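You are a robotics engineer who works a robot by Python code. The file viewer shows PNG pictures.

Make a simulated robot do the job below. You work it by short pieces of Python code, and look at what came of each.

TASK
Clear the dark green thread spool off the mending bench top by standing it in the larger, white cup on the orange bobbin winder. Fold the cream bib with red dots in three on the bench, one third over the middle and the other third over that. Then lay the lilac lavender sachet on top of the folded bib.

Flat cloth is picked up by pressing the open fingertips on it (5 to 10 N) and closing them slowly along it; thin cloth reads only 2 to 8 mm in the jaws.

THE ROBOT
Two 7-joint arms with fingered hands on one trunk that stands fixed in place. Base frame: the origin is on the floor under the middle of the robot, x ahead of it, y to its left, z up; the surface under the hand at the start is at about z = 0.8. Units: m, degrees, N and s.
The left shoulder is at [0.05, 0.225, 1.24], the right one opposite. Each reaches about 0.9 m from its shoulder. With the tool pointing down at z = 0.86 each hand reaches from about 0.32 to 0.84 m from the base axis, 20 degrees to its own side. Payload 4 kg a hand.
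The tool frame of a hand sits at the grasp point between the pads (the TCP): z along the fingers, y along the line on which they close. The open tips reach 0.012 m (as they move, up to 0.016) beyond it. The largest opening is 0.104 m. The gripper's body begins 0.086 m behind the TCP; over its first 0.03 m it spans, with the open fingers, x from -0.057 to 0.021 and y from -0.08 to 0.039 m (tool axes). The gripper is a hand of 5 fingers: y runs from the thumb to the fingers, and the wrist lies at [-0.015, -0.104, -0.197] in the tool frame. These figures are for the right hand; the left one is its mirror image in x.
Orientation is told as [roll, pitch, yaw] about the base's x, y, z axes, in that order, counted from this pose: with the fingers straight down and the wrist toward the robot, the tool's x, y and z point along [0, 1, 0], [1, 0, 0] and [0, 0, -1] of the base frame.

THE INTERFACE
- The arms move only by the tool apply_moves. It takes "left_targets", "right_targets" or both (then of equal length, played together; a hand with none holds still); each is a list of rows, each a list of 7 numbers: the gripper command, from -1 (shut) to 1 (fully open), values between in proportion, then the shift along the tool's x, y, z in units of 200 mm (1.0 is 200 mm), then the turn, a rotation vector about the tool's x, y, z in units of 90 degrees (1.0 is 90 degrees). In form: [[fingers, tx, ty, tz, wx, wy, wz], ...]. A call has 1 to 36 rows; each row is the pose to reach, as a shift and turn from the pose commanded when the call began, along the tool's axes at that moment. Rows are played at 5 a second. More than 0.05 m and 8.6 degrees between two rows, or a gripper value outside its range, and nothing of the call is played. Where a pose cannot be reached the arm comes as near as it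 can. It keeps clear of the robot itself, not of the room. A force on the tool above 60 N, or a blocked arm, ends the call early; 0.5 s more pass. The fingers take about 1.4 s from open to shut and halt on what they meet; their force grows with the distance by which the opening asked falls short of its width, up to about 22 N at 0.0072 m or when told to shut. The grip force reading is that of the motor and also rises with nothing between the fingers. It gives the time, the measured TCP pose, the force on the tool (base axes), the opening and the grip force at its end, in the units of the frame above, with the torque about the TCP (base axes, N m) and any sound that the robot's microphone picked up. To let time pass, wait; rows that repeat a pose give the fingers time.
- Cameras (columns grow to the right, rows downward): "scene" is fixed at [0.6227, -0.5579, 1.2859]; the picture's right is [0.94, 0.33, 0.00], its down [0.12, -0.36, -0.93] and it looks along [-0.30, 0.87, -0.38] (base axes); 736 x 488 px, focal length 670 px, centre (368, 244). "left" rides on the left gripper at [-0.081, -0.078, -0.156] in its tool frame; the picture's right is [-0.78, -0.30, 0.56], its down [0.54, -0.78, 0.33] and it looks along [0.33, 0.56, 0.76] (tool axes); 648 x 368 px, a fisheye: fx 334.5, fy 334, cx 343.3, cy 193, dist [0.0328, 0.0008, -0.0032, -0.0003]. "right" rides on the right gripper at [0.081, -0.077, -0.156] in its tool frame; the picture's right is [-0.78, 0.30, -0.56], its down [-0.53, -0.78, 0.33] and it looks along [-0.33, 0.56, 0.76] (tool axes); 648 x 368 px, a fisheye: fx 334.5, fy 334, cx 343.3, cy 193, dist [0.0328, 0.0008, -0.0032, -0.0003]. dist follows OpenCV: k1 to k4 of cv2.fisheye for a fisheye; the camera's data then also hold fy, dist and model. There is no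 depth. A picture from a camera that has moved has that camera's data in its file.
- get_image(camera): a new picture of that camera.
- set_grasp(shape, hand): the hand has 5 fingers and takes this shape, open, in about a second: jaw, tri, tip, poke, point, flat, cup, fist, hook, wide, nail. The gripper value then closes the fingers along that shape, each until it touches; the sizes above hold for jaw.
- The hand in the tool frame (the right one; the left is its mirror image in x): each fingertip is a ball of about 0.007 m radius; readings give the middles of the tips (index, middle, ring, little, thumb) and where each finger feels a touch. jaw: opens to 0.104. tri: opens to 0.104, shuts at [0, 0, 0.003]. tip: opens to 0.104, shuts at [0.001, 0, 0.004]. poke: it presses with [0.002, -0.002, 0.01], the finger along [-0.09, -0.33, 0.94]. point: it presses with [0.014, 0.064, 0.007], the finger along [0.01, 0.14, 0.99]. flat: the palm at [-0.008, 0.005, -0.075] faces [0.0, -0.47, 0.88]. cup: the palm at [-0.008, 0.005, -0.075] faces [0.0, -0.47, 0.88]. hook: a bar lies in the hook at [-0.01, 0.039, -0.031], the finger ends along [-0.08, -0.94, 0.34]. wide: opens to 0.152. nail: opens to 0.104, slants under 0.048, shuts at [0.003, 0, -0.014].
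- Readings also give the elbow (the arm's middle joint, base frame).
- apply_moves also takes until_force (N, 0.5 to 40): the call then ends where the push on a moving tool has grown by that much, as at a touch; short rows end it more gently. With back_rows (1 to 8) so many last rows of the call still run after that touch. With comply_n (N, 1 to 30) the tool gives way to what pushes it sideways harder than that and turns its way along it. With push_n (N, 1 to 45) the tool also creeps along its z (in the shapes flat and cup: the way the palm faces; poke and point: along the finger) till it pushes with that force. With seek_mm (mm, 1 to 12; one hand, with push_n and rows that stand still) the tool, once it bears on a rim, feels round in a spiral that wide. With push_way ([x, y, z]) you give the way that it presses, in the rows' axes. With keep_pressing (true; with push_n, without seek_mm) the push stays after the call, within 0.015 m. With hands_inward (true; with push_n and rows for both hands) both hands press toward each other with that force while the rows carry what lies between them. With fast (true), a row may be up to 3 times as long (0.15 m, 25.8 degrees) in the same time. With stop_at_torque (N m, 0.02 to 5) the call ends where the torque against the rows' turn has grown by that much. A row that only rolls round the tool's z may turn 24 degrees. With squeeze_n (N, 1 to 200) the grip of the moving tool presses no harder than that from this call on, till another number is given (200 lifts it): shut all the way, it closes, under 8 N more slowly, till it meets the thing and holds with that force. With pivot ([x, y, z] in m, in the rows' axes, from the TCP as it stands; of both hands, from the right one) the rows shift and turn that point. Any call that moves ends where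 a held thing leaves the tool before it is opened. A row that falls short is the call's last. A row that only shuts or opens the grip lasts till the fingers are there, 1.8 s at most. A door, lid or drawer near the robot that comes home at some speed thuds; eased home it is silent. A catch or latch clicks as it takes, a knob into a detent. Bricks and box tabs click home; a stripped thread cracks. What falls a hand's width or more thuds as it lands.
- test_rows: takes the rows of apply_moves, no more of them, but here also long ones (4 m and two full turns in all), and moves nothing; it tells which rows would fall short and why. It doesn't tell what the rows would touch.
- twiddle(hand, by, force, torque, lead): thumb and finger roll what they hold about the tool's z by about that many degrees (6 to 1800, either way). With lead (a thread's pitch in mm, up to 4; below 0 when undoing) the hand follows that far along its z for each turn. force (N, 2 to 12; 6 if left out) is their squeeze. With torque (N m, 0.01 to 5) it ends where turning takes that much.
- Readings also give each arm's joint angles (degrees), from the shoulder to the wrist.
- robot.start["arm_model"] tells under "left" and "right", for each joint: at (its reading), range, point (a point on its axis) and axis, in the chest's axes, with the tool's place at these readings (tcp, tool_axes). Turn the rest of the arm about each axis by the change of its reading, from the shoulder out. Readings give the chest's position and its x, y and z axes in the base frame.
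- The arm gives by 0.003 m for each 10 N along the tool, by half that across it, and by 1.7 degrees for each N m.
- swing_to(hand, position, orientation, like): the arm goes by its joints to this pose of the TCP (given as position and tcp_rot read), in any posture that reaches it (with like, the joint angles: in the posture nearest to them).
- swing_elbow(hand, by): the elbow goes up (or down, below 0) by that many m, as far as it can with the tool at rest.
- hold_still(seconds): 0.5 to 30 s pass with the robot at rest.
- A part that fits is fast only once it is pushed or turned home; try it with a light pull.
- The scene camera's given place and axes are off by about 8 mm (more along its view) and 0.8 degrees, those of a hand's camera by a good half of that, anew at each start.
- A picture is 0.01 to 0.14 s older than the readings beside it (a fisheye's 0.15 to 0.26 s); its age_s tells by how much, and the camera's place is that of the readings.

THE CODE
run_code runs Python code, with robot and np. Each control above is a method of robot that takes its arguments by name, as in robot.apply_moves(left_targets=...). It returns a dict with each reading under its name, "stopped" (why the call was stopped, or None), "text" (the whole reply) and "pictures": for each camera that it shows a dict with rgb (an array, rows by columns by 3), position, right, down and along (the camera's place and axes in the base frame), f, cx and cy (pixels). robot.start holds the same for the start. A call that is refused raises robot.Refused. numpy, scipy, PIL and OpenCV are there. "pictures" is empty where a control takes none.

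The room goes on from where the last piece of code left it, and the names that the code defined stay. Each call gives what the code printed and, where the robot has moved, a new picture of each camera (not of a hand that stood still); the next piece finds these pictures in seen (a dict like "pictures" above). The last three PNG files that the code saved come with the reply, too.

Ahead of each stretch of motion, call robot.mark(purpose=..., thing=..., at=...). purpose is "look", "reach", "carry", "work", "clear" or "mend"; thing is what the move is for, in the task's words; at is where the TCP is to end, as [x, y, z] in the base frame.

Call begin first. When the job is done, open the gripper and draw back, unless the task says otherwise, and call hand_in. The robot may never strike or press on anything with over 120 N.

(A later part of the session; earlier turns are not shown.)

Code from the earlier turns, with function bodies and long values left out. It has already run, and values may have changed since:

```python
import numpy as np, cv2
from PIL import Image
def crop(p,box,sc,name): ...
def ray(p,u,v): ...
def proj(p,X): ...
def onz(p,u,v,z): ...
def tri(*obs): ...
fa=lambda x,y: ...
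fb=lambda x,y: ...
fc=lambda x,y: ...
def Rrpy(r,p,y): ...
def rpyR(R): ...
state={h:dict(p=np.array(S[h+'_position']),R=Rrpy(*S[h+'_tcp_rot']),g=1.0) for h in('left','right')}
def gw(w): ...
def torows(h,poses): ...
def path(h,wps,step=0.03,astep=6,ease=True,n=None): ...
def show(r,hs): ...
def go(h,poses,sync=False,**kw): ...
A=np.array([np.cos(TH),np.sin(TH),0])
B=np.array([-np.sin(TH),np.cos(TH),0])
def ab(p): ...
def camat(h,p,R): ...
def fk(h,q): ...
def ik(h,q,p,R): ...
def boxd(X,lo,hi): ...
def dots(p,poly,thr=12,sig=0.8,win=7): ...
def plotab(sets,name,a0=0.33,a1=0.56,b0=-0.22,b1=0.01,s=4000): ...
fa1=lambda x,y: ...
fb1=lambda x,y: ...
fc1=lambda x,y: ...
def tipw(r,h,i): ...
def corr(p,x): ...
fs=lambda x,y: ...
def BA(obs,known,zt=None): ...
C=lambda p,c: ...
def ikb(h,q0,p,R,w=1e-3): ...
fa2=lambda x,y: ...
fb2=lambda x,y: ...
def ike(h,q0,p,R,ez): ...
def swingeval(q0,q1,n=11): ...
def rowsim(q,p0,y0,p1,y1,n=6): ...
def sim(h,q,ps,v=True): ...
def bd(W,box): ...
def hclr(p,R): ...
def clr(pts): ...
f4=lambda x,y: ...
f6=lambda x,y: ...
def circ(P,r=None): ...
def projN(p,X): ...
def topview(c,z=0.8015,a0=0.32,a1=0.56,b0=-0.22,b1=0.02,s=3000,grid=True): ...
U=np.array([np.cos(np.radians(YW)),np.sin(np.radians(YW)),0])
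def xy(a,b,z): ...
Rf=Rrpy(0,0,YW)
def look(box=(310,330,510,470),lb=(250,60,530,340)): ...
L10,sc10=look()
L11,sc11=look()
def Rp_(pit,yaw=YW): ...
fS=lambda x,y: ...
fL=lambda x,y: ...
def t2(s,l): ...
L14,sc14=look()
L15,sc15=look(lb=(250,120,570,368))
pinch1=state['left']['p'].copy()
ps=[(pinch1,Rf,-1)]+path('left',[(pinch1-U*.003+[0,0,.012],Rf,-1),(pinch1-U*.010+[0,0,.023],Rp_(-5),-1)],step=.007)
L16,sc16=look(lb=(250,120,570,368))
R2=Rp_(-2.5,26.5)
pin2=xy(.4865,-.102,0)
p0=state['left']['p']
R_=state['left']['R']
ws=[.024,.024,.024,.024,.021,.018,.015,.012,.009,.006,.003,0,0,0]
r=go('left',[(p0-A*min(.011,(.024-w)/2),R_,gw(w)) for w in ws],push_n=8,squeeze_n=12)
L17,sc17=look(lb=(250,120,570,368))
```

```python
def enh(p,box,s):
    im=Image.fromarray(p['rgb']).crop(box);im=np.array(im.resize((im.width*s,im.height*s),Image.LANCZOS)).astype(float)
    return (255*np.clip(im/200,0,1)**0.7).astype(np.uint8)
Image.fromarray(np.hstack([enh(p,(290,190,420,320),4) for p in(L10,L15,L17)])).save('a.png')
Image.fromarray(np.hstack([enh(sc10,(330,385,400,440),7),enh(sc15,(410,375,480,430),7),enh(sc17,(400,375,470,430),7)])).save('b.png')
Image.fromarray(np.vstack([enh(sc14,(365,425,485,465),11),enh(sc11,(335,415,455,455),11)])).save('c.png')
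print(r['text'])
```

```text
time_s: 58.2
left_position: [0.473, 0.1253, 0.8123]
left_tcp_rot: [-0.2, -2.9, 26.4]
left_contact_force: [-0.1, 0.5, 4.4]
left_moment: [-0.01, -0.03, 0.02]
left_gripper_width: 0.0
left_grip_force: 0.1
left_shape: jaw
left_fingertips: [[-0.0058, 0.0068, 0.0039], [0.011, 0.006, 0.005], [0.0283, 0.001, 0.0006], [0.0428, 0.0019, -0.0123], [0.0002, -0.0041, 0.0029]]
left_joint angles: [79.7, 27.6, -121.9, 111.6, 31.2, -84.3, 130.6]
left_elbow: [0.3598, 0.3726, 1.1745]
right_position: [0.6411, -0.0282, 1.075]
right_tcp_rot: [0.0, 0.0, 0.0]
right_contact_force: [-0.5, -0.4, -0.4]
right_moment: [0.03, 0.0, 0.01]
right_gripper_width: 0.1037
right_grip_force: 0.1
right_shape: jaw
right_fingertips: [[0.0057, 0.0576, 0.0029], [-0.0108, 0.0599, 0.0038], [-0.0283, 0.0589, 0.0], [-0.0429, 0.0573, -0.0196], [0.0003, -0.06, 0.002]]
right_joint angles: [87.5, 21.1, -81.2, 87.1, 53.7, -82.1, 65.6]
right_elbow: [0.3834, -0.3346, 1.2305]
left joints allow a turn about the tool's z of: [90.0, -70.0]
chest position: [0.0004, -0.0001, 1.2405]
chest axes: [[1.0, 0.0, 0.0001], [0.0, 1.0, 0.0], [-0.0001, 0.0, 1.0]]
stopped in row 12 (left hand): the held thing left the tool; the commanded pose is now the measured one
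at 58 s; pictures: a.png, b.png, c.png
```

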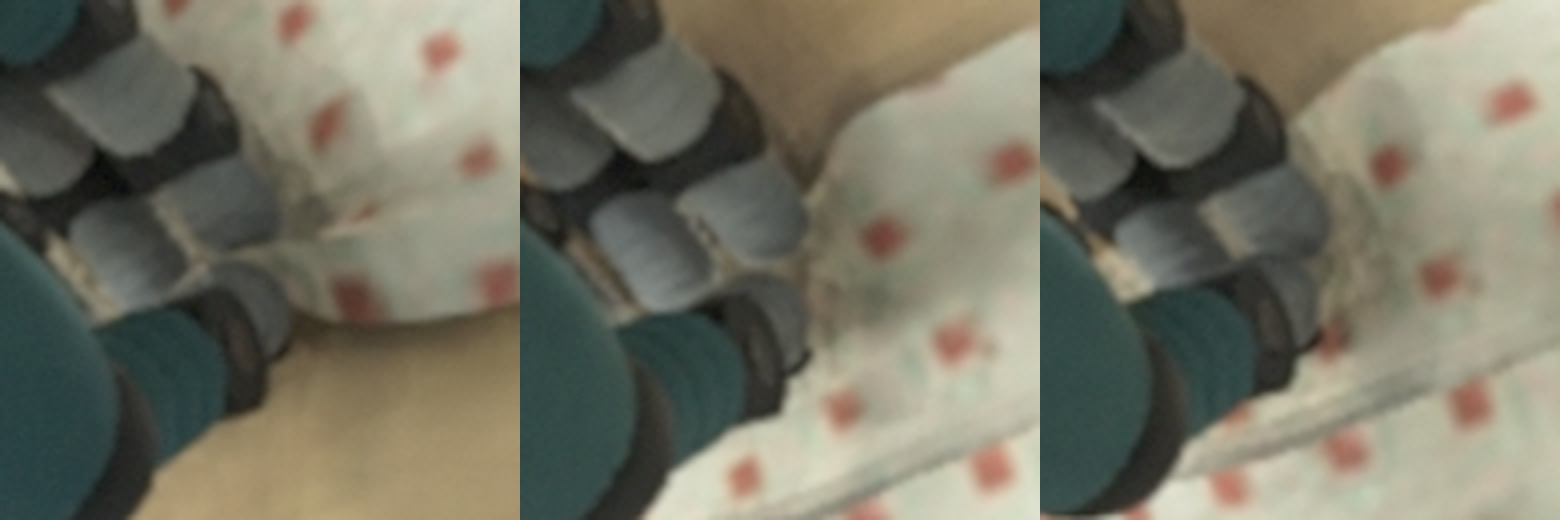

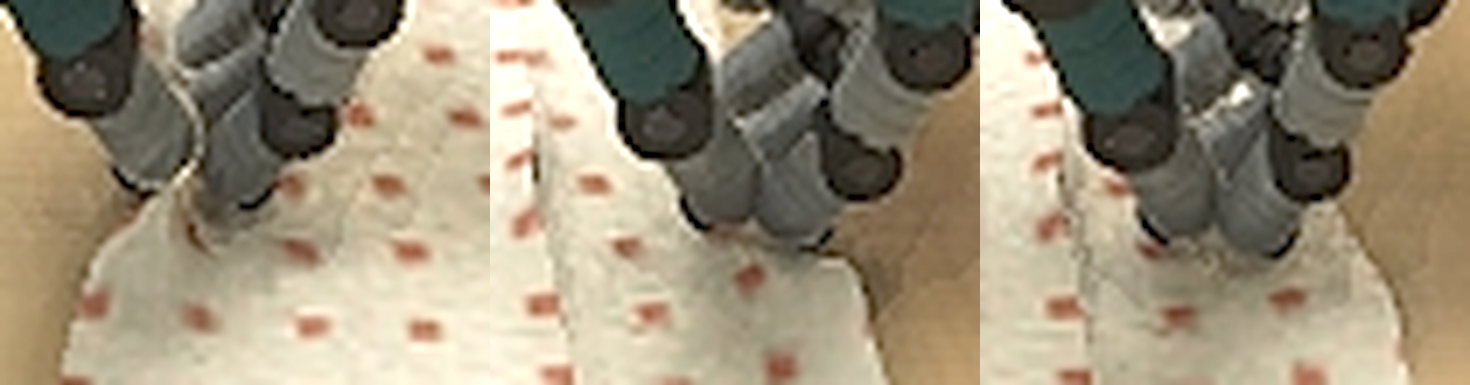

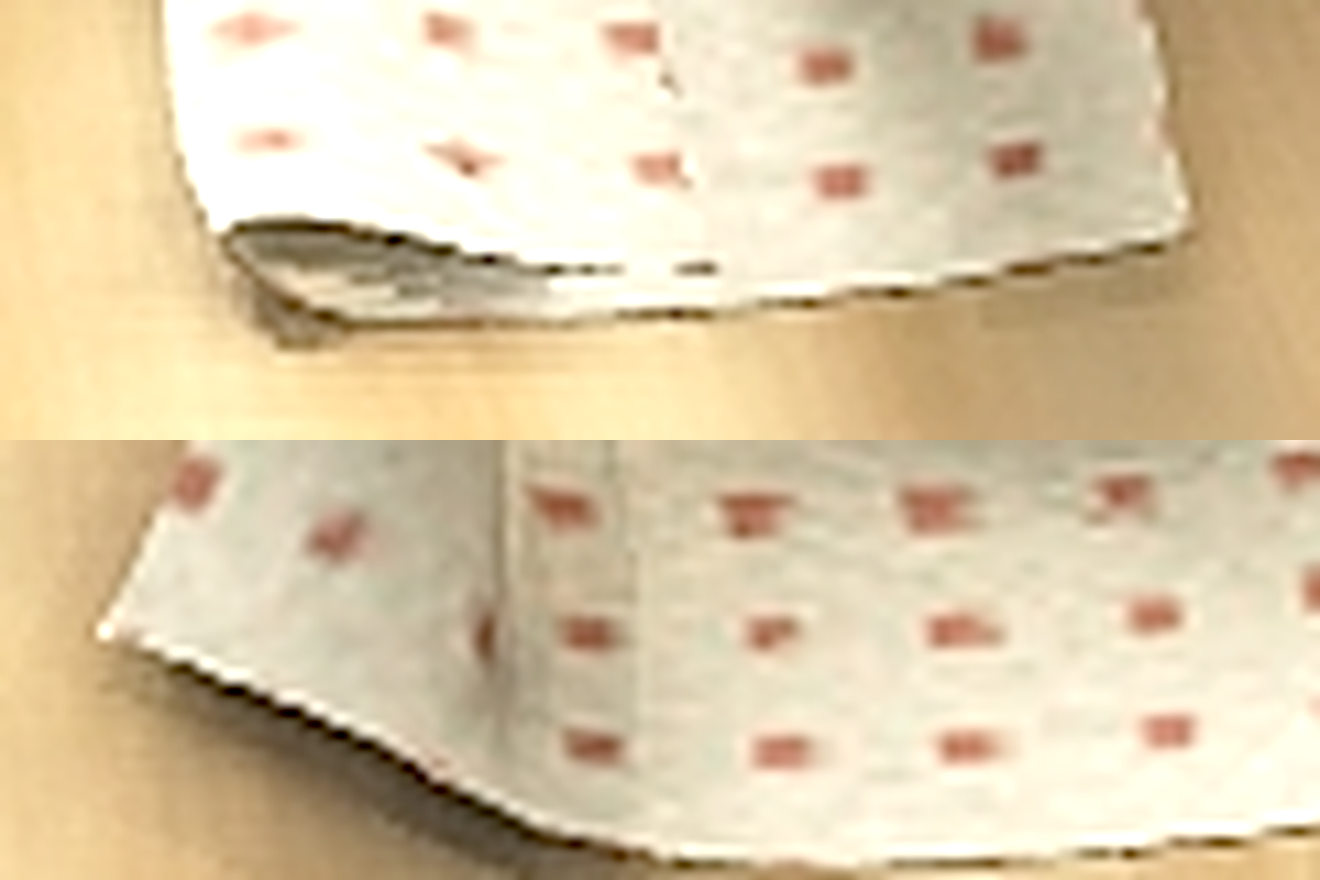

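```python
p0=state['left']['p'];R3=Rp_(-1,26.5)
hov=xy(.484,-.092,.826)
robot.mark(purpose='mend',thing='cream bib with red dots',at=hov.tolist())
r=go('left',[(p0+[0,0,.005],R3,gw(.002)),(p0+[0,0,.011]+B*.002,R3,gw(.012)),((p0+hov)/2+[0,0,.008],R3,gw(.024)),(hov,R3,gw(.032))])
print([ab(tipw(r,'left',i)) for i in range(5)])
L18,sc18=look(lb=(250,120,570,368))
Image.fromarray(np.hstack([topview(C(L18,'left'),z=.802),topview(C(sc18,'scene'),z=.802)])).save('c.png')
```

```text
t 59.5 stopped None
left pos [0.4718, 0.1373, 0.8247] rot [0.1, -0.9, 26.6] F [0.4, -0.3, 0.1] M [0.01, 0.01, 0.0] w 0.0234 gf 0.1 elbow [0.3566, 0.3902, 1.1831] q [81.4, 30.9, -120.9, 113.7, 33.4, -82.8, 127.9]
[array([ 0.5043, -0.0971,  0.8208]), array([ 0.5025, -0.0807,  0.8207]), array([ 0.5017, -0.0653,  0.8253]), array([ 0.5059, -0.0497,  0.8369]), array([ 0.4611, -0.0917,  0.8215])]
at 60 s; pictures: scene, left, a.png, b.png, c.png
```

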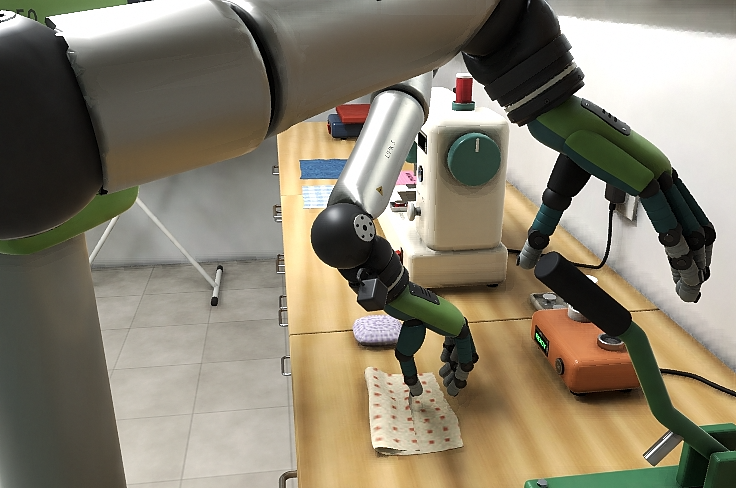

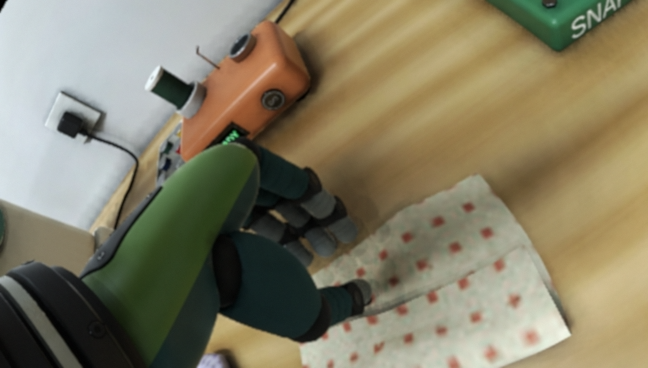

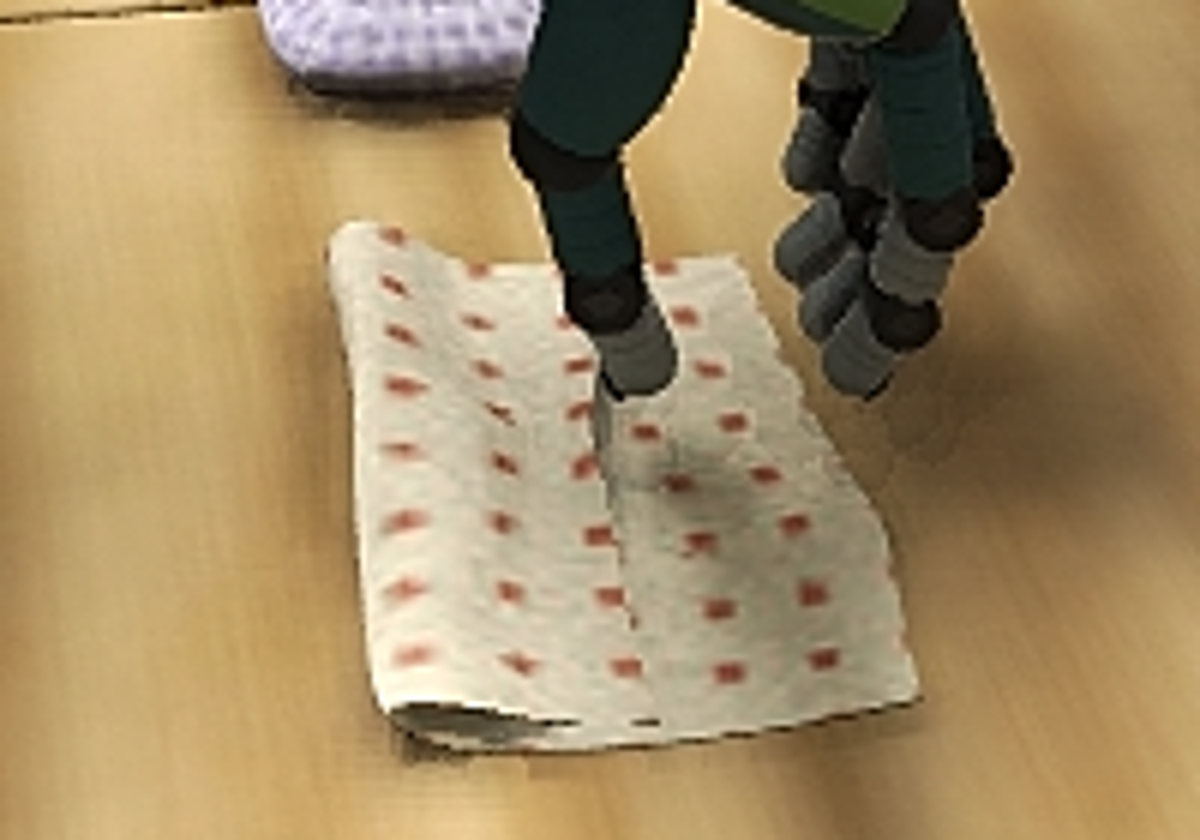

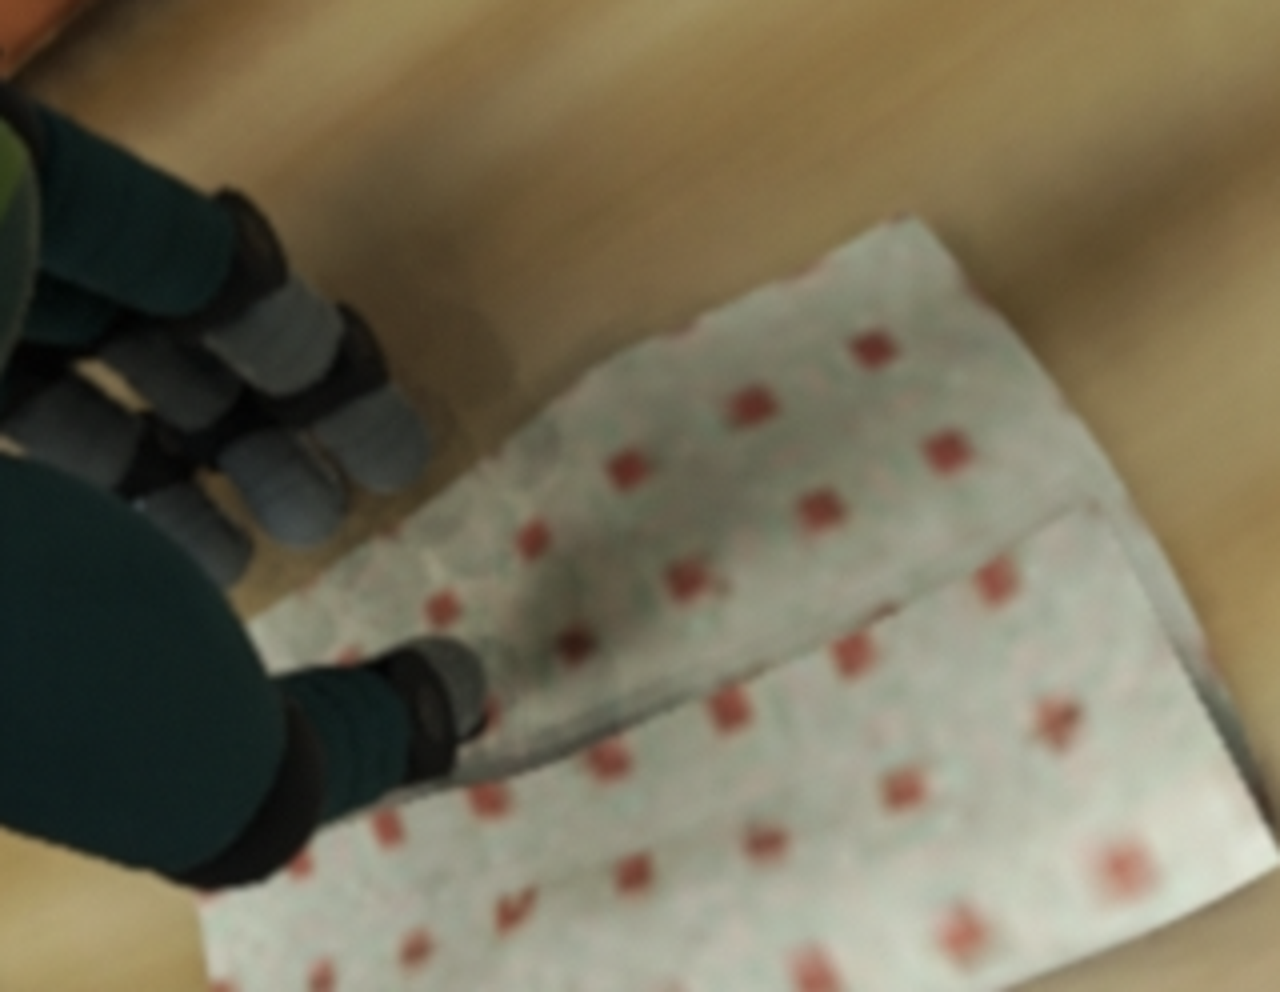

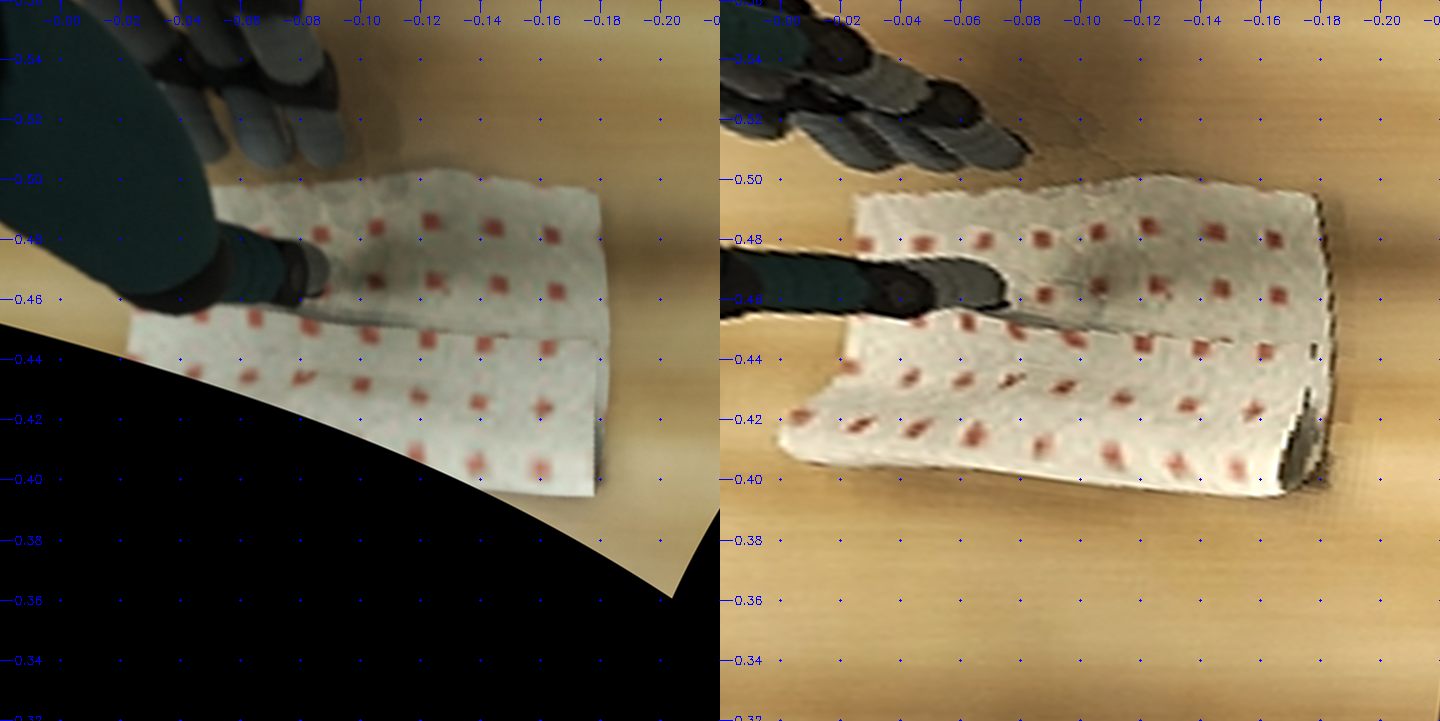

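```python
pin2=xy(.4815,-.091,0)
r=go('left',[(pin2+[0,0,z],R3,gw(.032)) for z in(.821,.817,.814,.811,.809)],until_force=3)
print([ab(tipw(r,'left',i)) for i in range(5)])
p0=state['left']['p'];R_=state['left']['R']
ws=[.032,.032,.032,.0288,.0256,.0224,.0192,.016,.0128,.0096,.0064,.0032,0,0]
r=go('left',[(p0,R_,gw(w)) for w in ws],push_n=7,squeeze_n=10);print(r['left_fingertips'])
L19,sc19=look(lb=(250,120,570,368))
Image.fromarray(np.hstack([topview(C(L19,'left'),z=.802),topview(C(sc19,'scene'),z=.802)])).save('c.png')
```

```text
t 61.1 stopped stopped in row 5 (left hand): the force on the tool changed by as much as was asked; the commanded pose now lies on the row's line, as far along as the tool got
left pos [0.468, 0.1372, 0.8119] rot [0.0, -0.8, 26.6] F [0.1, 0.2, 1.5] M [0.05, 0.03, 0.0] w 0.0317 gf 0.1 elbow [0.3541, 0.3847, 1.1804] q [80.4, 30.1, -122.0, 112.7, 32.4, -82.1, 129.1]
[array([ 0.5026, -0.097 ,  0.809 ]), array([ 0.5017, -0.0798,  0.8085]), array([ 0.5038, -0.0634,  0.8122]), array([ 0.5047, -0.0482,  0.8245]), array([ 0.4555, -0.09  ,  0.8086])]
t 64.7 stopped None
left pos [0.4699, 0.1379, 0.8101] rot [-0.1, -1.3, 26.7] F [0.0, 1.8, 7.1] M [0.01, -0.12, 0.0] w 0.0138 gf 10.4 elbow [0.3534, 0.3875, 1.1743] q [80.0, 30.1, -121.9, 112.2, 31.7, -82.1, 129.2]
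[[-0.0058, 0.0093, 0.0019], [0.011, 0.0135, 0.0013], [0.0269, 0.0092, -0.0002], [0.0423, 0.0113, -0.0129], [-0.0007, -0.0041, -0.0005]]
at 65 s; pictures: scene, left, a.png, b.png, c.png
```

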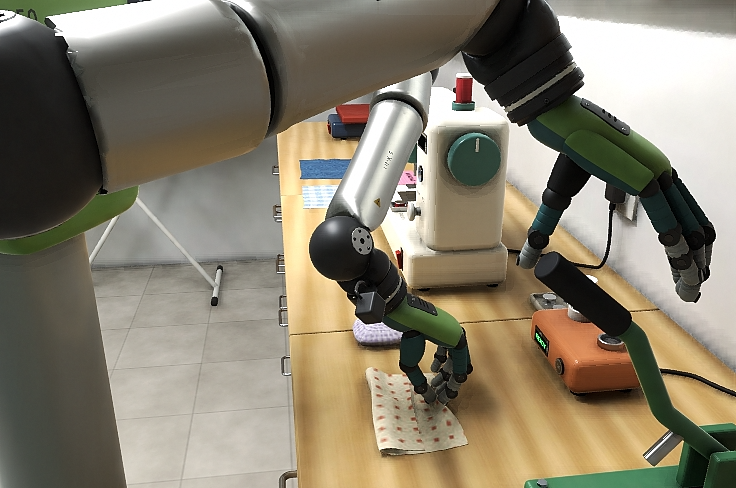

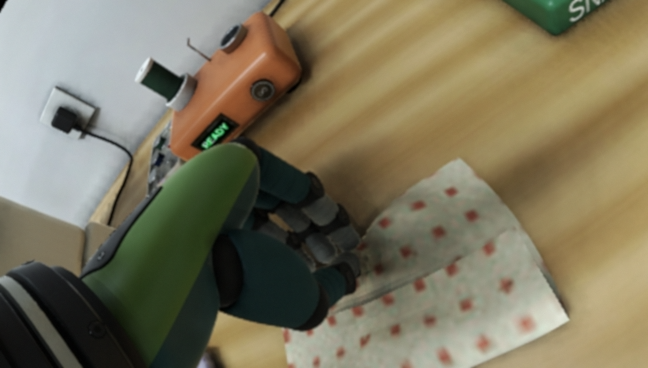

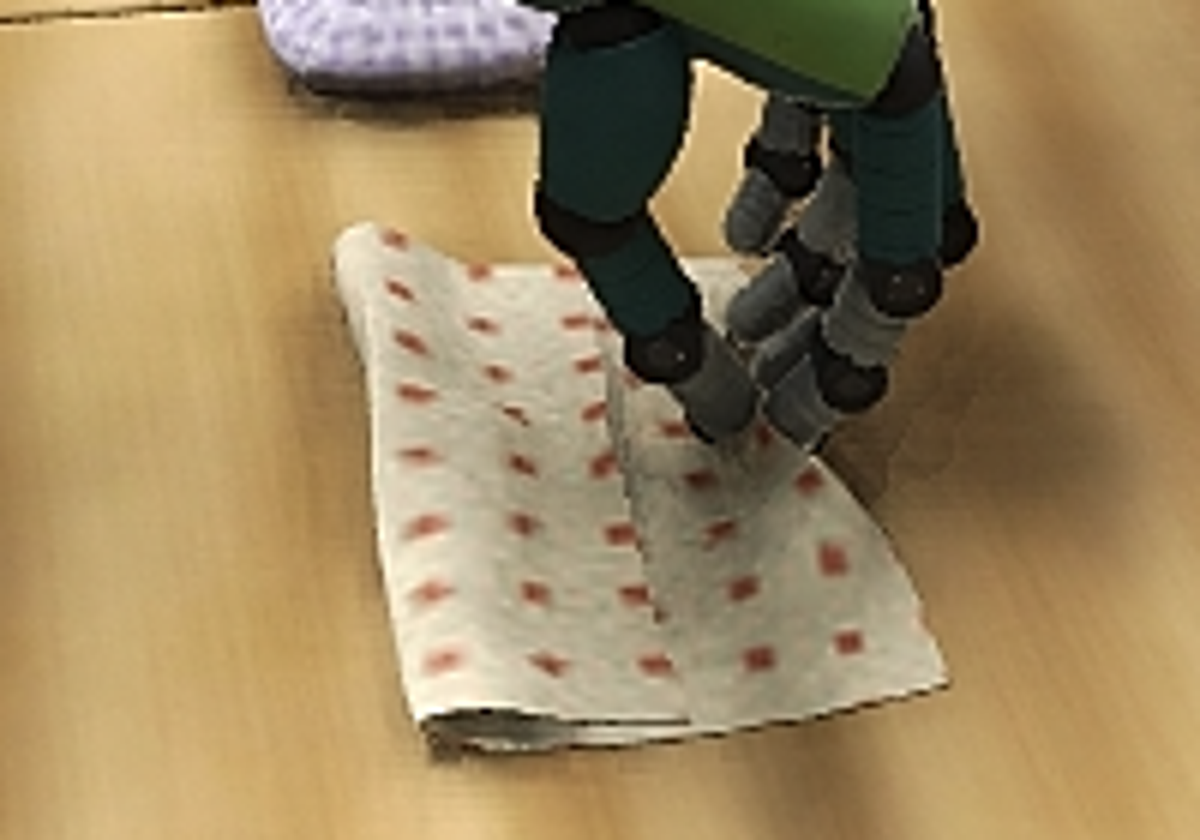

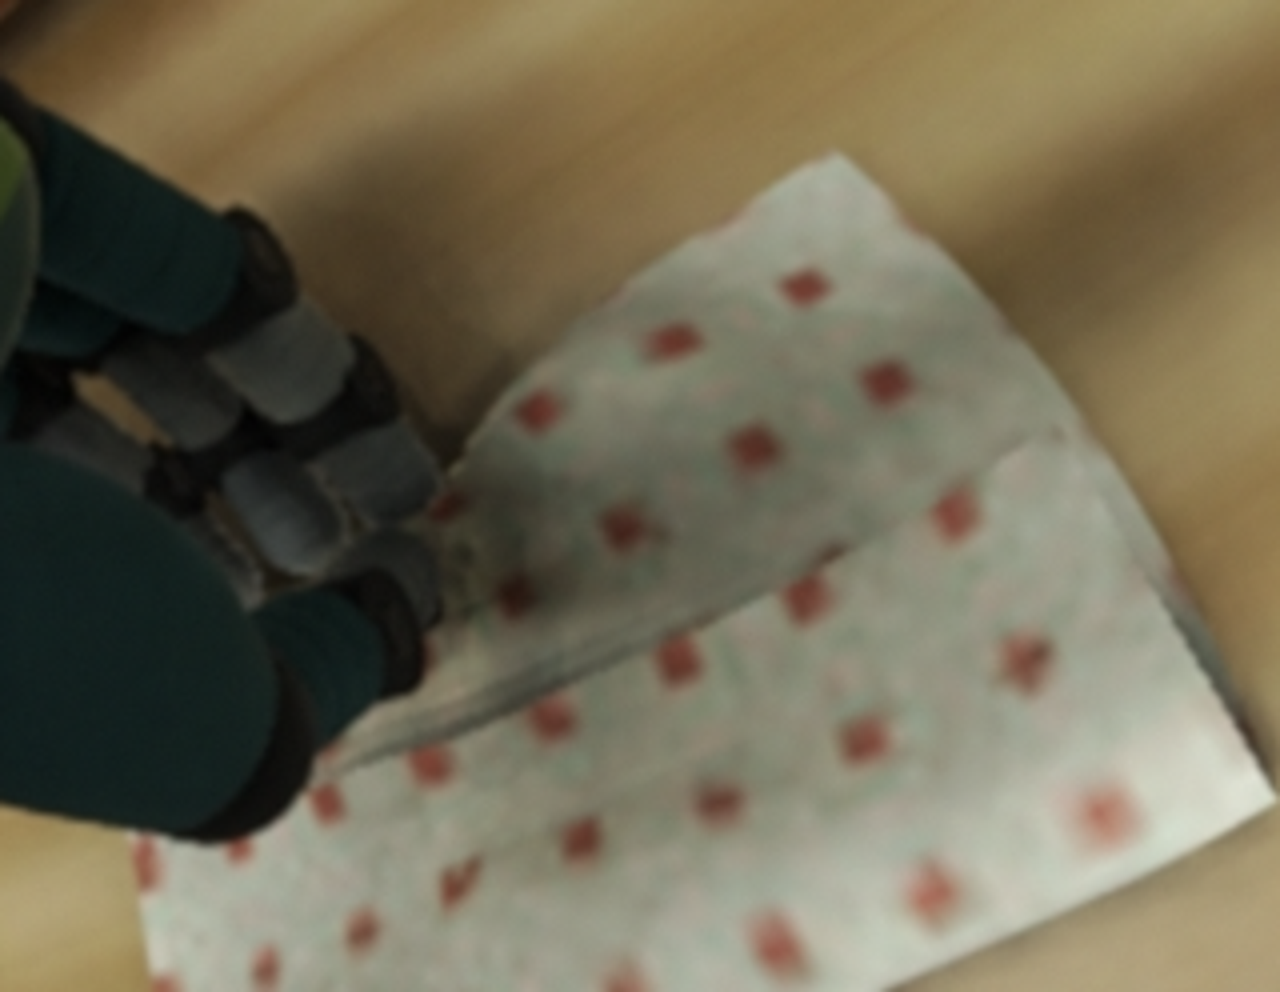

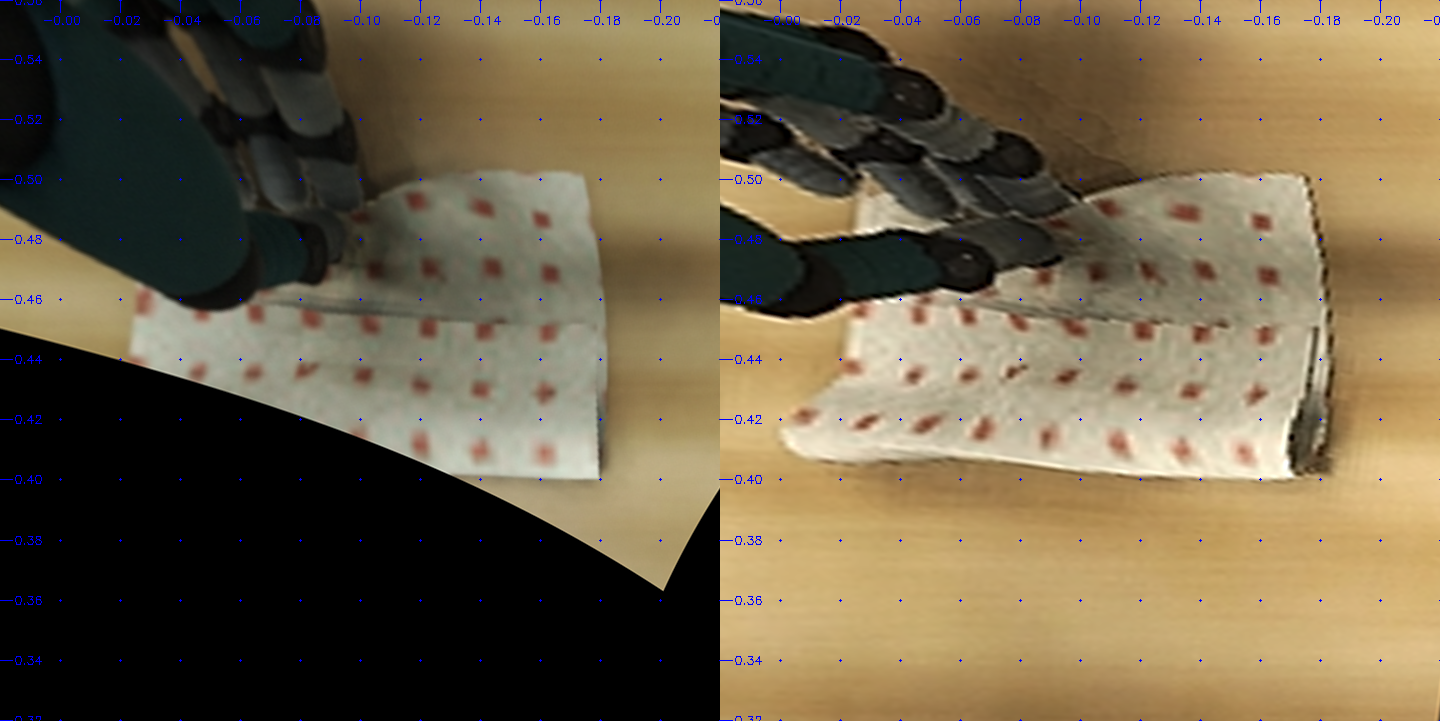

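```python
pinch1=state['left']['p'].copy();print(ab(pinch1));R_=state['left']['R']
robot.mark(purpose='work',thing='cream bib with red dots',at=(pinch1-A*.075+[0,0,.028]).tolist())
ps=[(pinch1+[0,0,.002],R_,-1),(pinch1+[0,0,.005],R_,-1)]
keep=dict(state['left']);state['left']['p']=ps[-1][0]
ps+=path('left',[(pinch1-A*.004+[0,0,.015],Rp_(-3,26.5),-1),(pinch1-A*.014+[0,0,.027],Rp_(-9,26.5),-1)],step=.007)
state['left'].update(keep)
r=go('left',ps);print(r['left_fingertips'])
L20,sc20=look(lb=(250,120,570,368))
```

```text
[ 0.4813 -0.0905  0.8101]
t 66.6 stopped None
left pos [0.4548, 0.1305, 0.8351] rot [-0.1, -8.6, 26.7] F [-0.5, 0.0, -0.3] M [-0.01, -0.01, 0.01] w 0.0093 gf 9.6 elbow [0.3585, 0.3721, 1.1743] q [79.9, 27.8, -122.6, 117.7, 26.7, -92.9, 134.1]
[[-0.0055, 0.0103, 0.0025], [0.0115, 0.0104, 0.0023], [0.0272, 0.0088, -0.0003], [0.0423, 0.0091, -0.0118], [0.0005, -0.0027, -0.0007]]
at 67 s; pictures: scene, left, a.png, b.png
```

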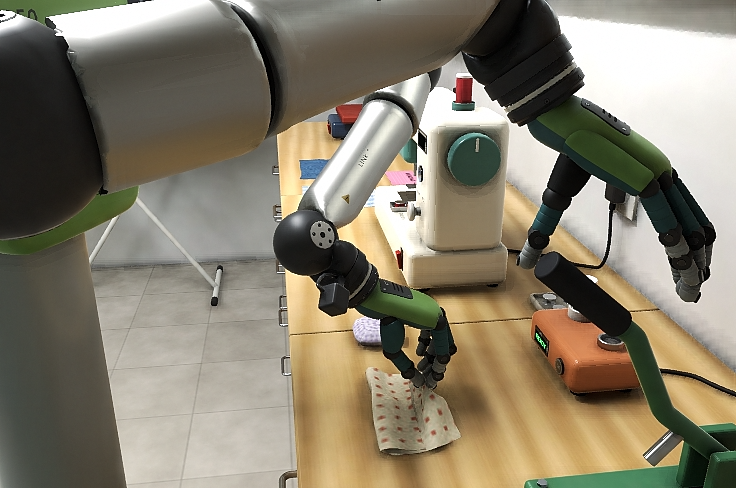

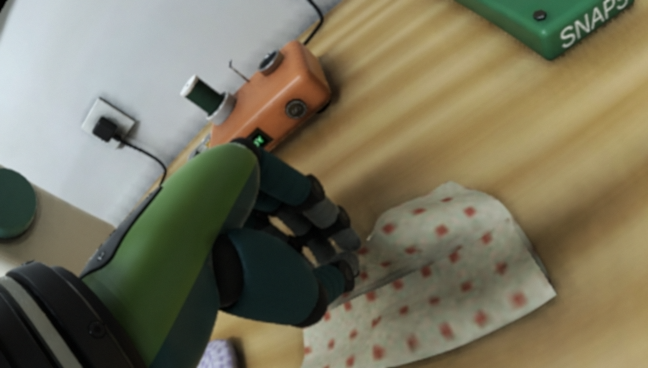

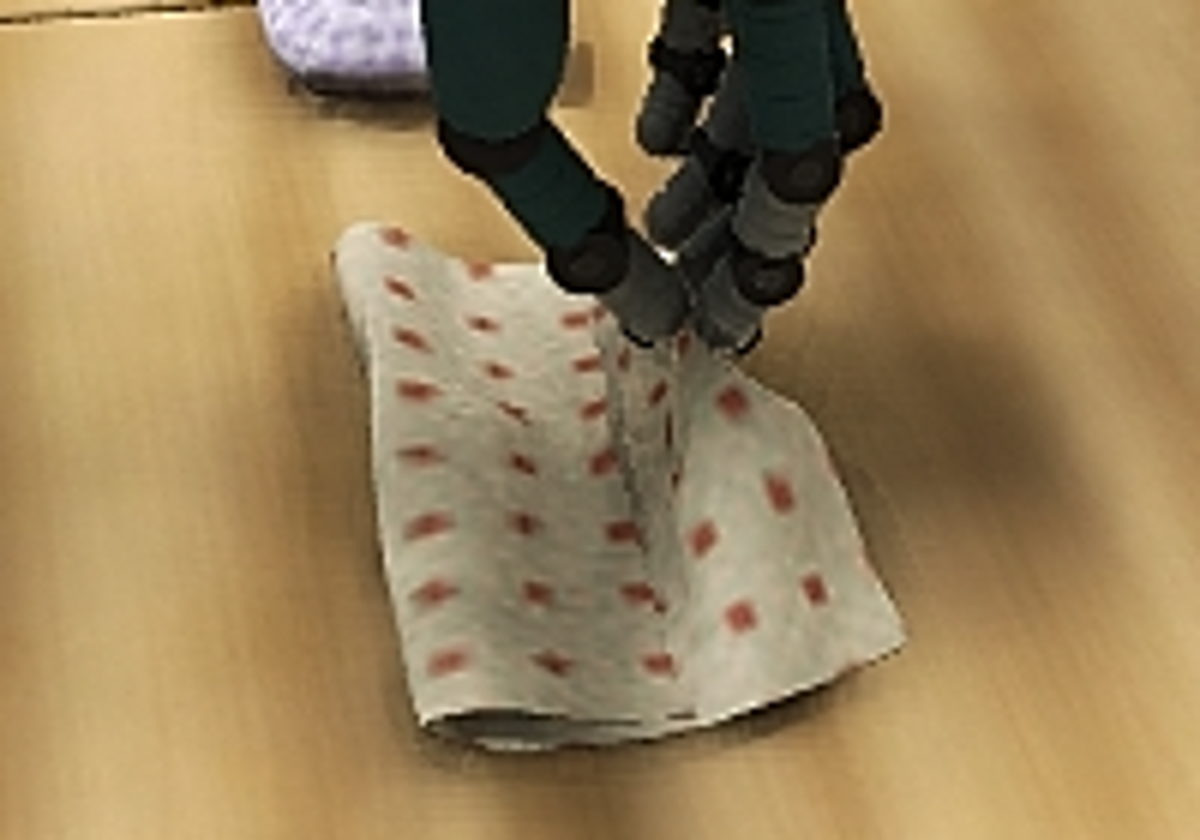

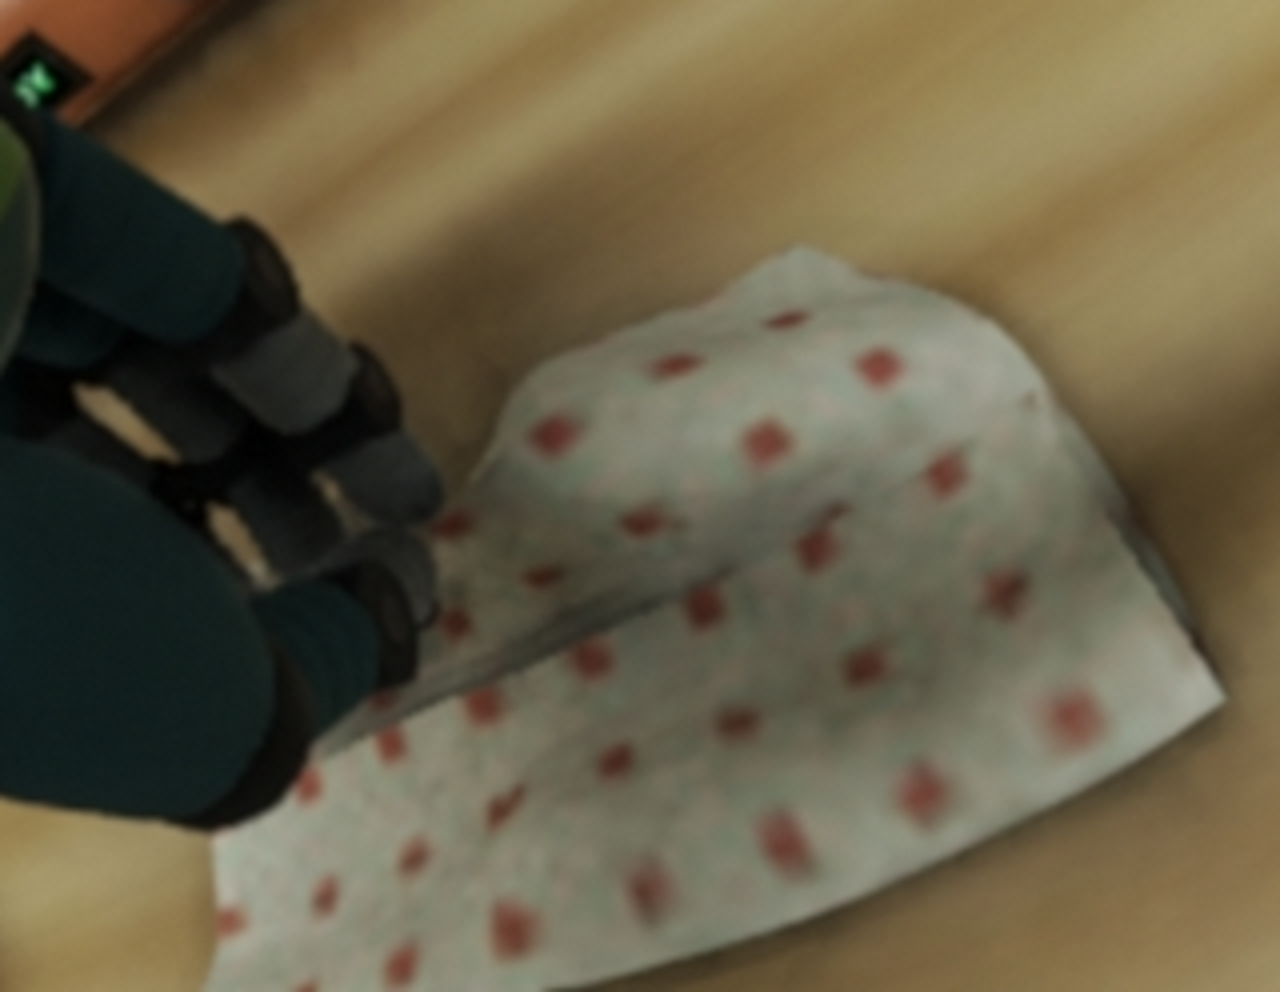

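```python
ps=path('left',[(xy(.448,-.091,.842),Rp_(-24,26.5),-1),(xy(.424,-.0905,.839),Rp_(-42,26.5),-1)],step=.008,astep=5.5)
t=robot.test_rows(left_targets=torows('left',ps));print(t['text'])
if 'every row is in reach' in t['text']:
    r=go('left',ps);print(r['left_fingertips'],[ab(tipw(r,'left',i)) for i in range(5)])
    L21,sc21=look(lb=(250,120,570,368))
```

```text
every row is in reach
left fingertips at the last pose, as now bent (base frame): [[0.429, 0.11, 0.84], [0.421, 0.125, 0.841], [0.411, 0.138, 0.841], [0.398, 0.149, 0.851], [0.417, 0.111, 0.835]]
t 74.2 stopped None
left pos [0.4186, 0.1115, 0.8351] rot [0.6, -41.8, 26.4] F [0.6, -0.9, -0.3] M [-0.01, -0.01, 0.0] w 0.0092 gf 10.1 elbow [0.0421, 0.3076, 0.9001] q [-3.3, 16.1, -54.9, 111.1, -71.6, -84.9, 82.5]
[[-0.0055, 0.0103, 0.0025], [0.0115, 0.0104, 0.0023], [0.0274, 0.0073, 0.0002], [0.0423, 0.0091, -0.0118], [0.0005, -0.0027, -0.0007]] [array([ 0.4329, -0.0963,  0.8401]), array([ 0.4329, -0.0793,  0.8404]), array([ 0.4293, -0.0634,  0.84  ]), array([ 0.4227, -0.0485,  0.8503]), array([ 0.4211, -0.0902,  0.8338])]
at 74 s; pictures: scene, left, a.png, b.png
```

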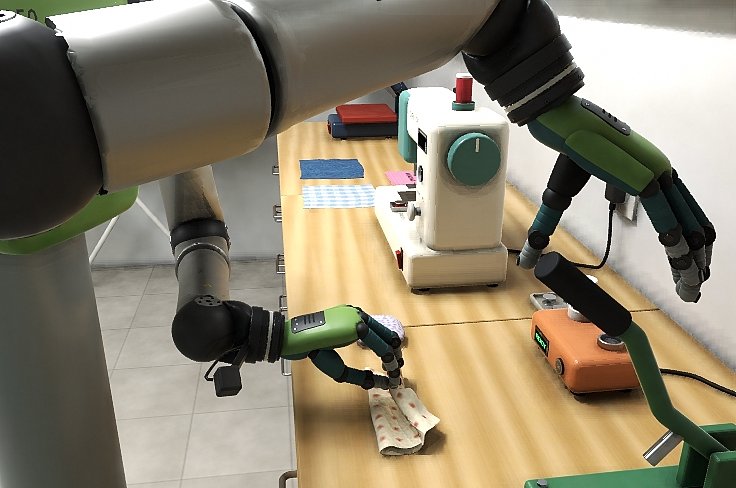

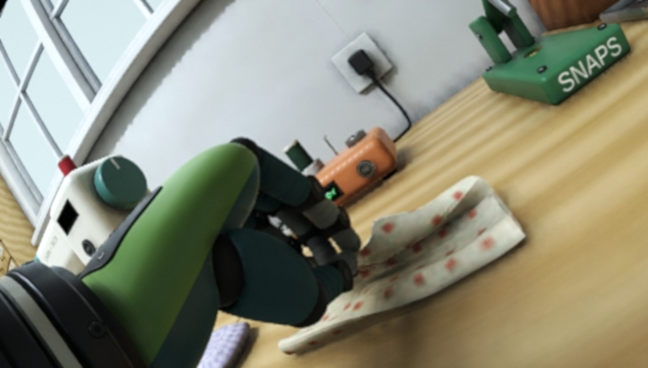

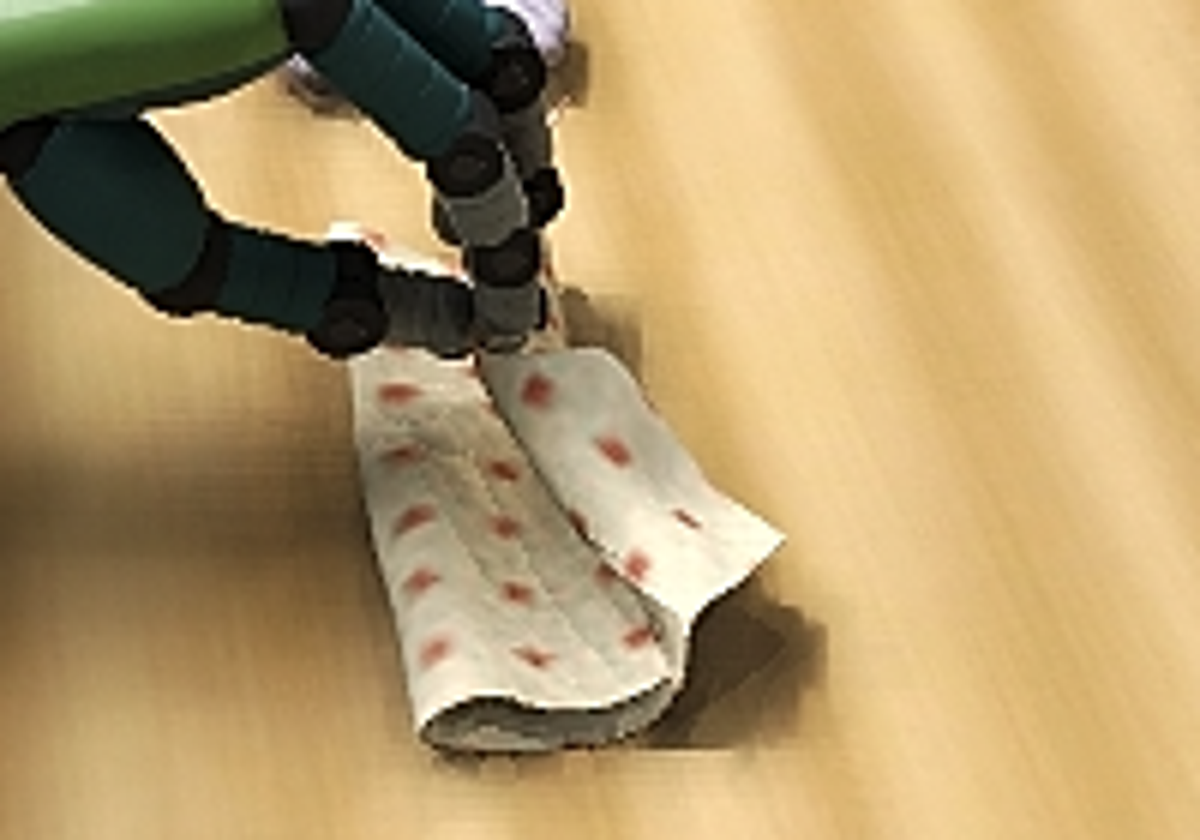

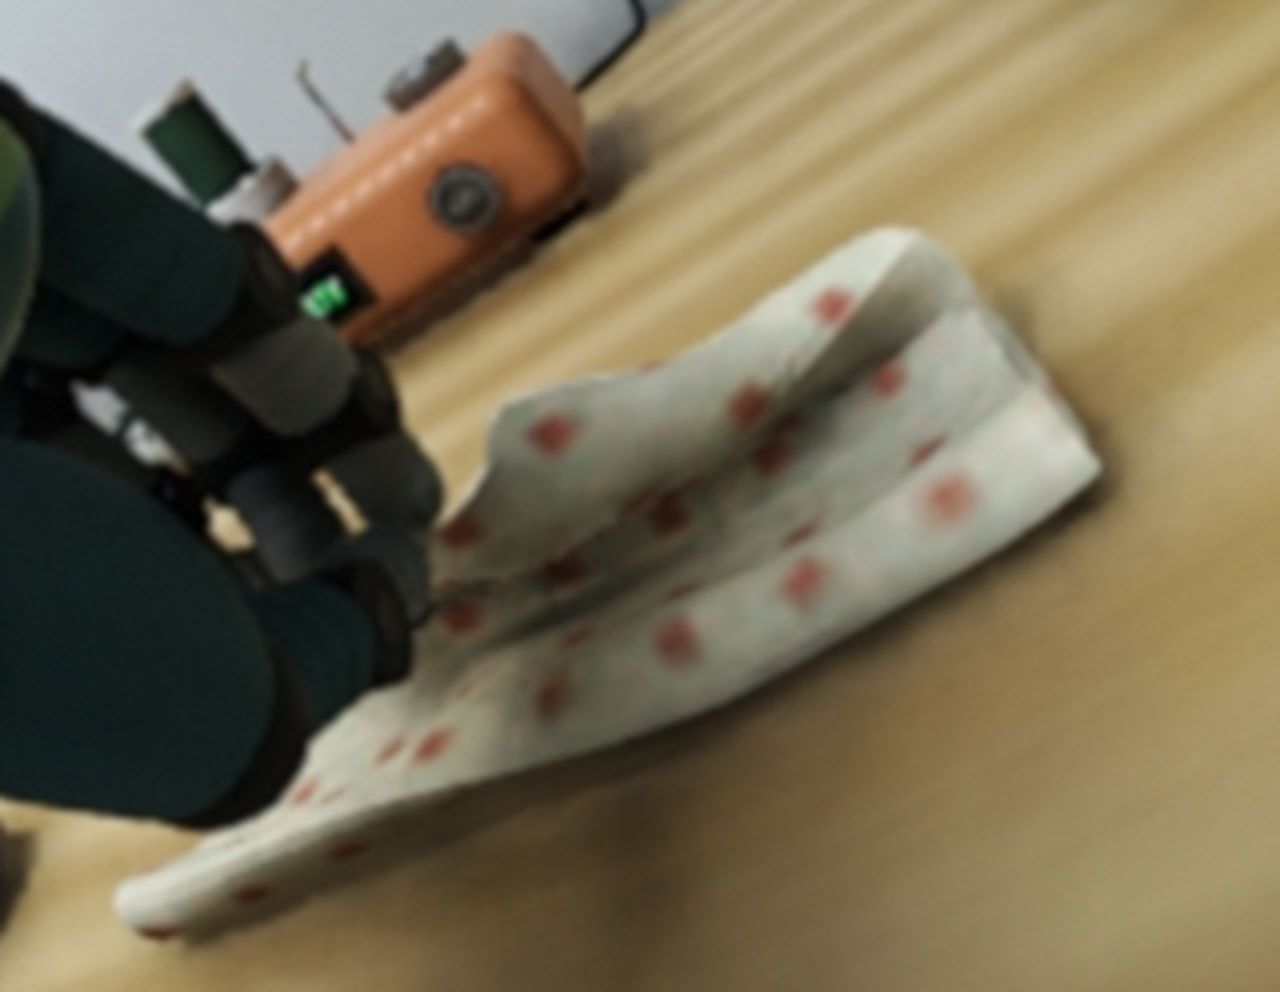

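```python
cs=C(sc21,'scene');cl=C(L21,'left')
fL=lambda x,y:(250+(x+.5)/4-.5,120+(y+.5)/4-.5)
for n,s,l in(('crease1R',(420,732),(1102,466)),('flap1corner',(670,677),(977,306)),('d1',(537,390),(462,530)),('d2',(613,450),(553,435)),('d3',(636,566),(833,305)),('bend',(692,620),(915,232))): print(n,*t2(s,l))
for z in(.82,.83,.84,.85): print(z,ab(onz(cs,*fS(785,538),z)),ab(onz(cs,*fS(557,108),z)))
crop(sc21,(355,330,455,465),8,'a.png')
```

```text
crease1R [ 0.4003 -0.1792  0.8049] [0.0009, 0.0009]
flap1corner [ 0.4471 -0.1772  0.8092] [0.0018, 0.0018]
d1 [ 0.437  -0.0978  0.8241] [0.0024, 0.0024]
d2 [ 0.4493 -0.1154  0.823 ] [0.0042, 0.0042]
d3 [ 0.4443 -0.1599  0.8226] [0.0008, 0.0008]
bend [ 0.4516 -0.1759  0.8218] [0.0007, 0.0007]
0.82 [ 0.4753 -0.1509  0.82  ] [0.4618 0.0126 0.82  ]
0.83 [ 0.4717 -0.1641  0.83  ] [ 0.4585 -0.0041  0.83  ]
0.84 [ 0.4682 -0.1774  0.84  ] [ 0.4552 -0.0209  0.84  ]
0.85 [ 0.4646 -0.1906  0.85  ] [ 0.452  -0.0376  0.85  ]
at 74 s; pictures: a.png
```

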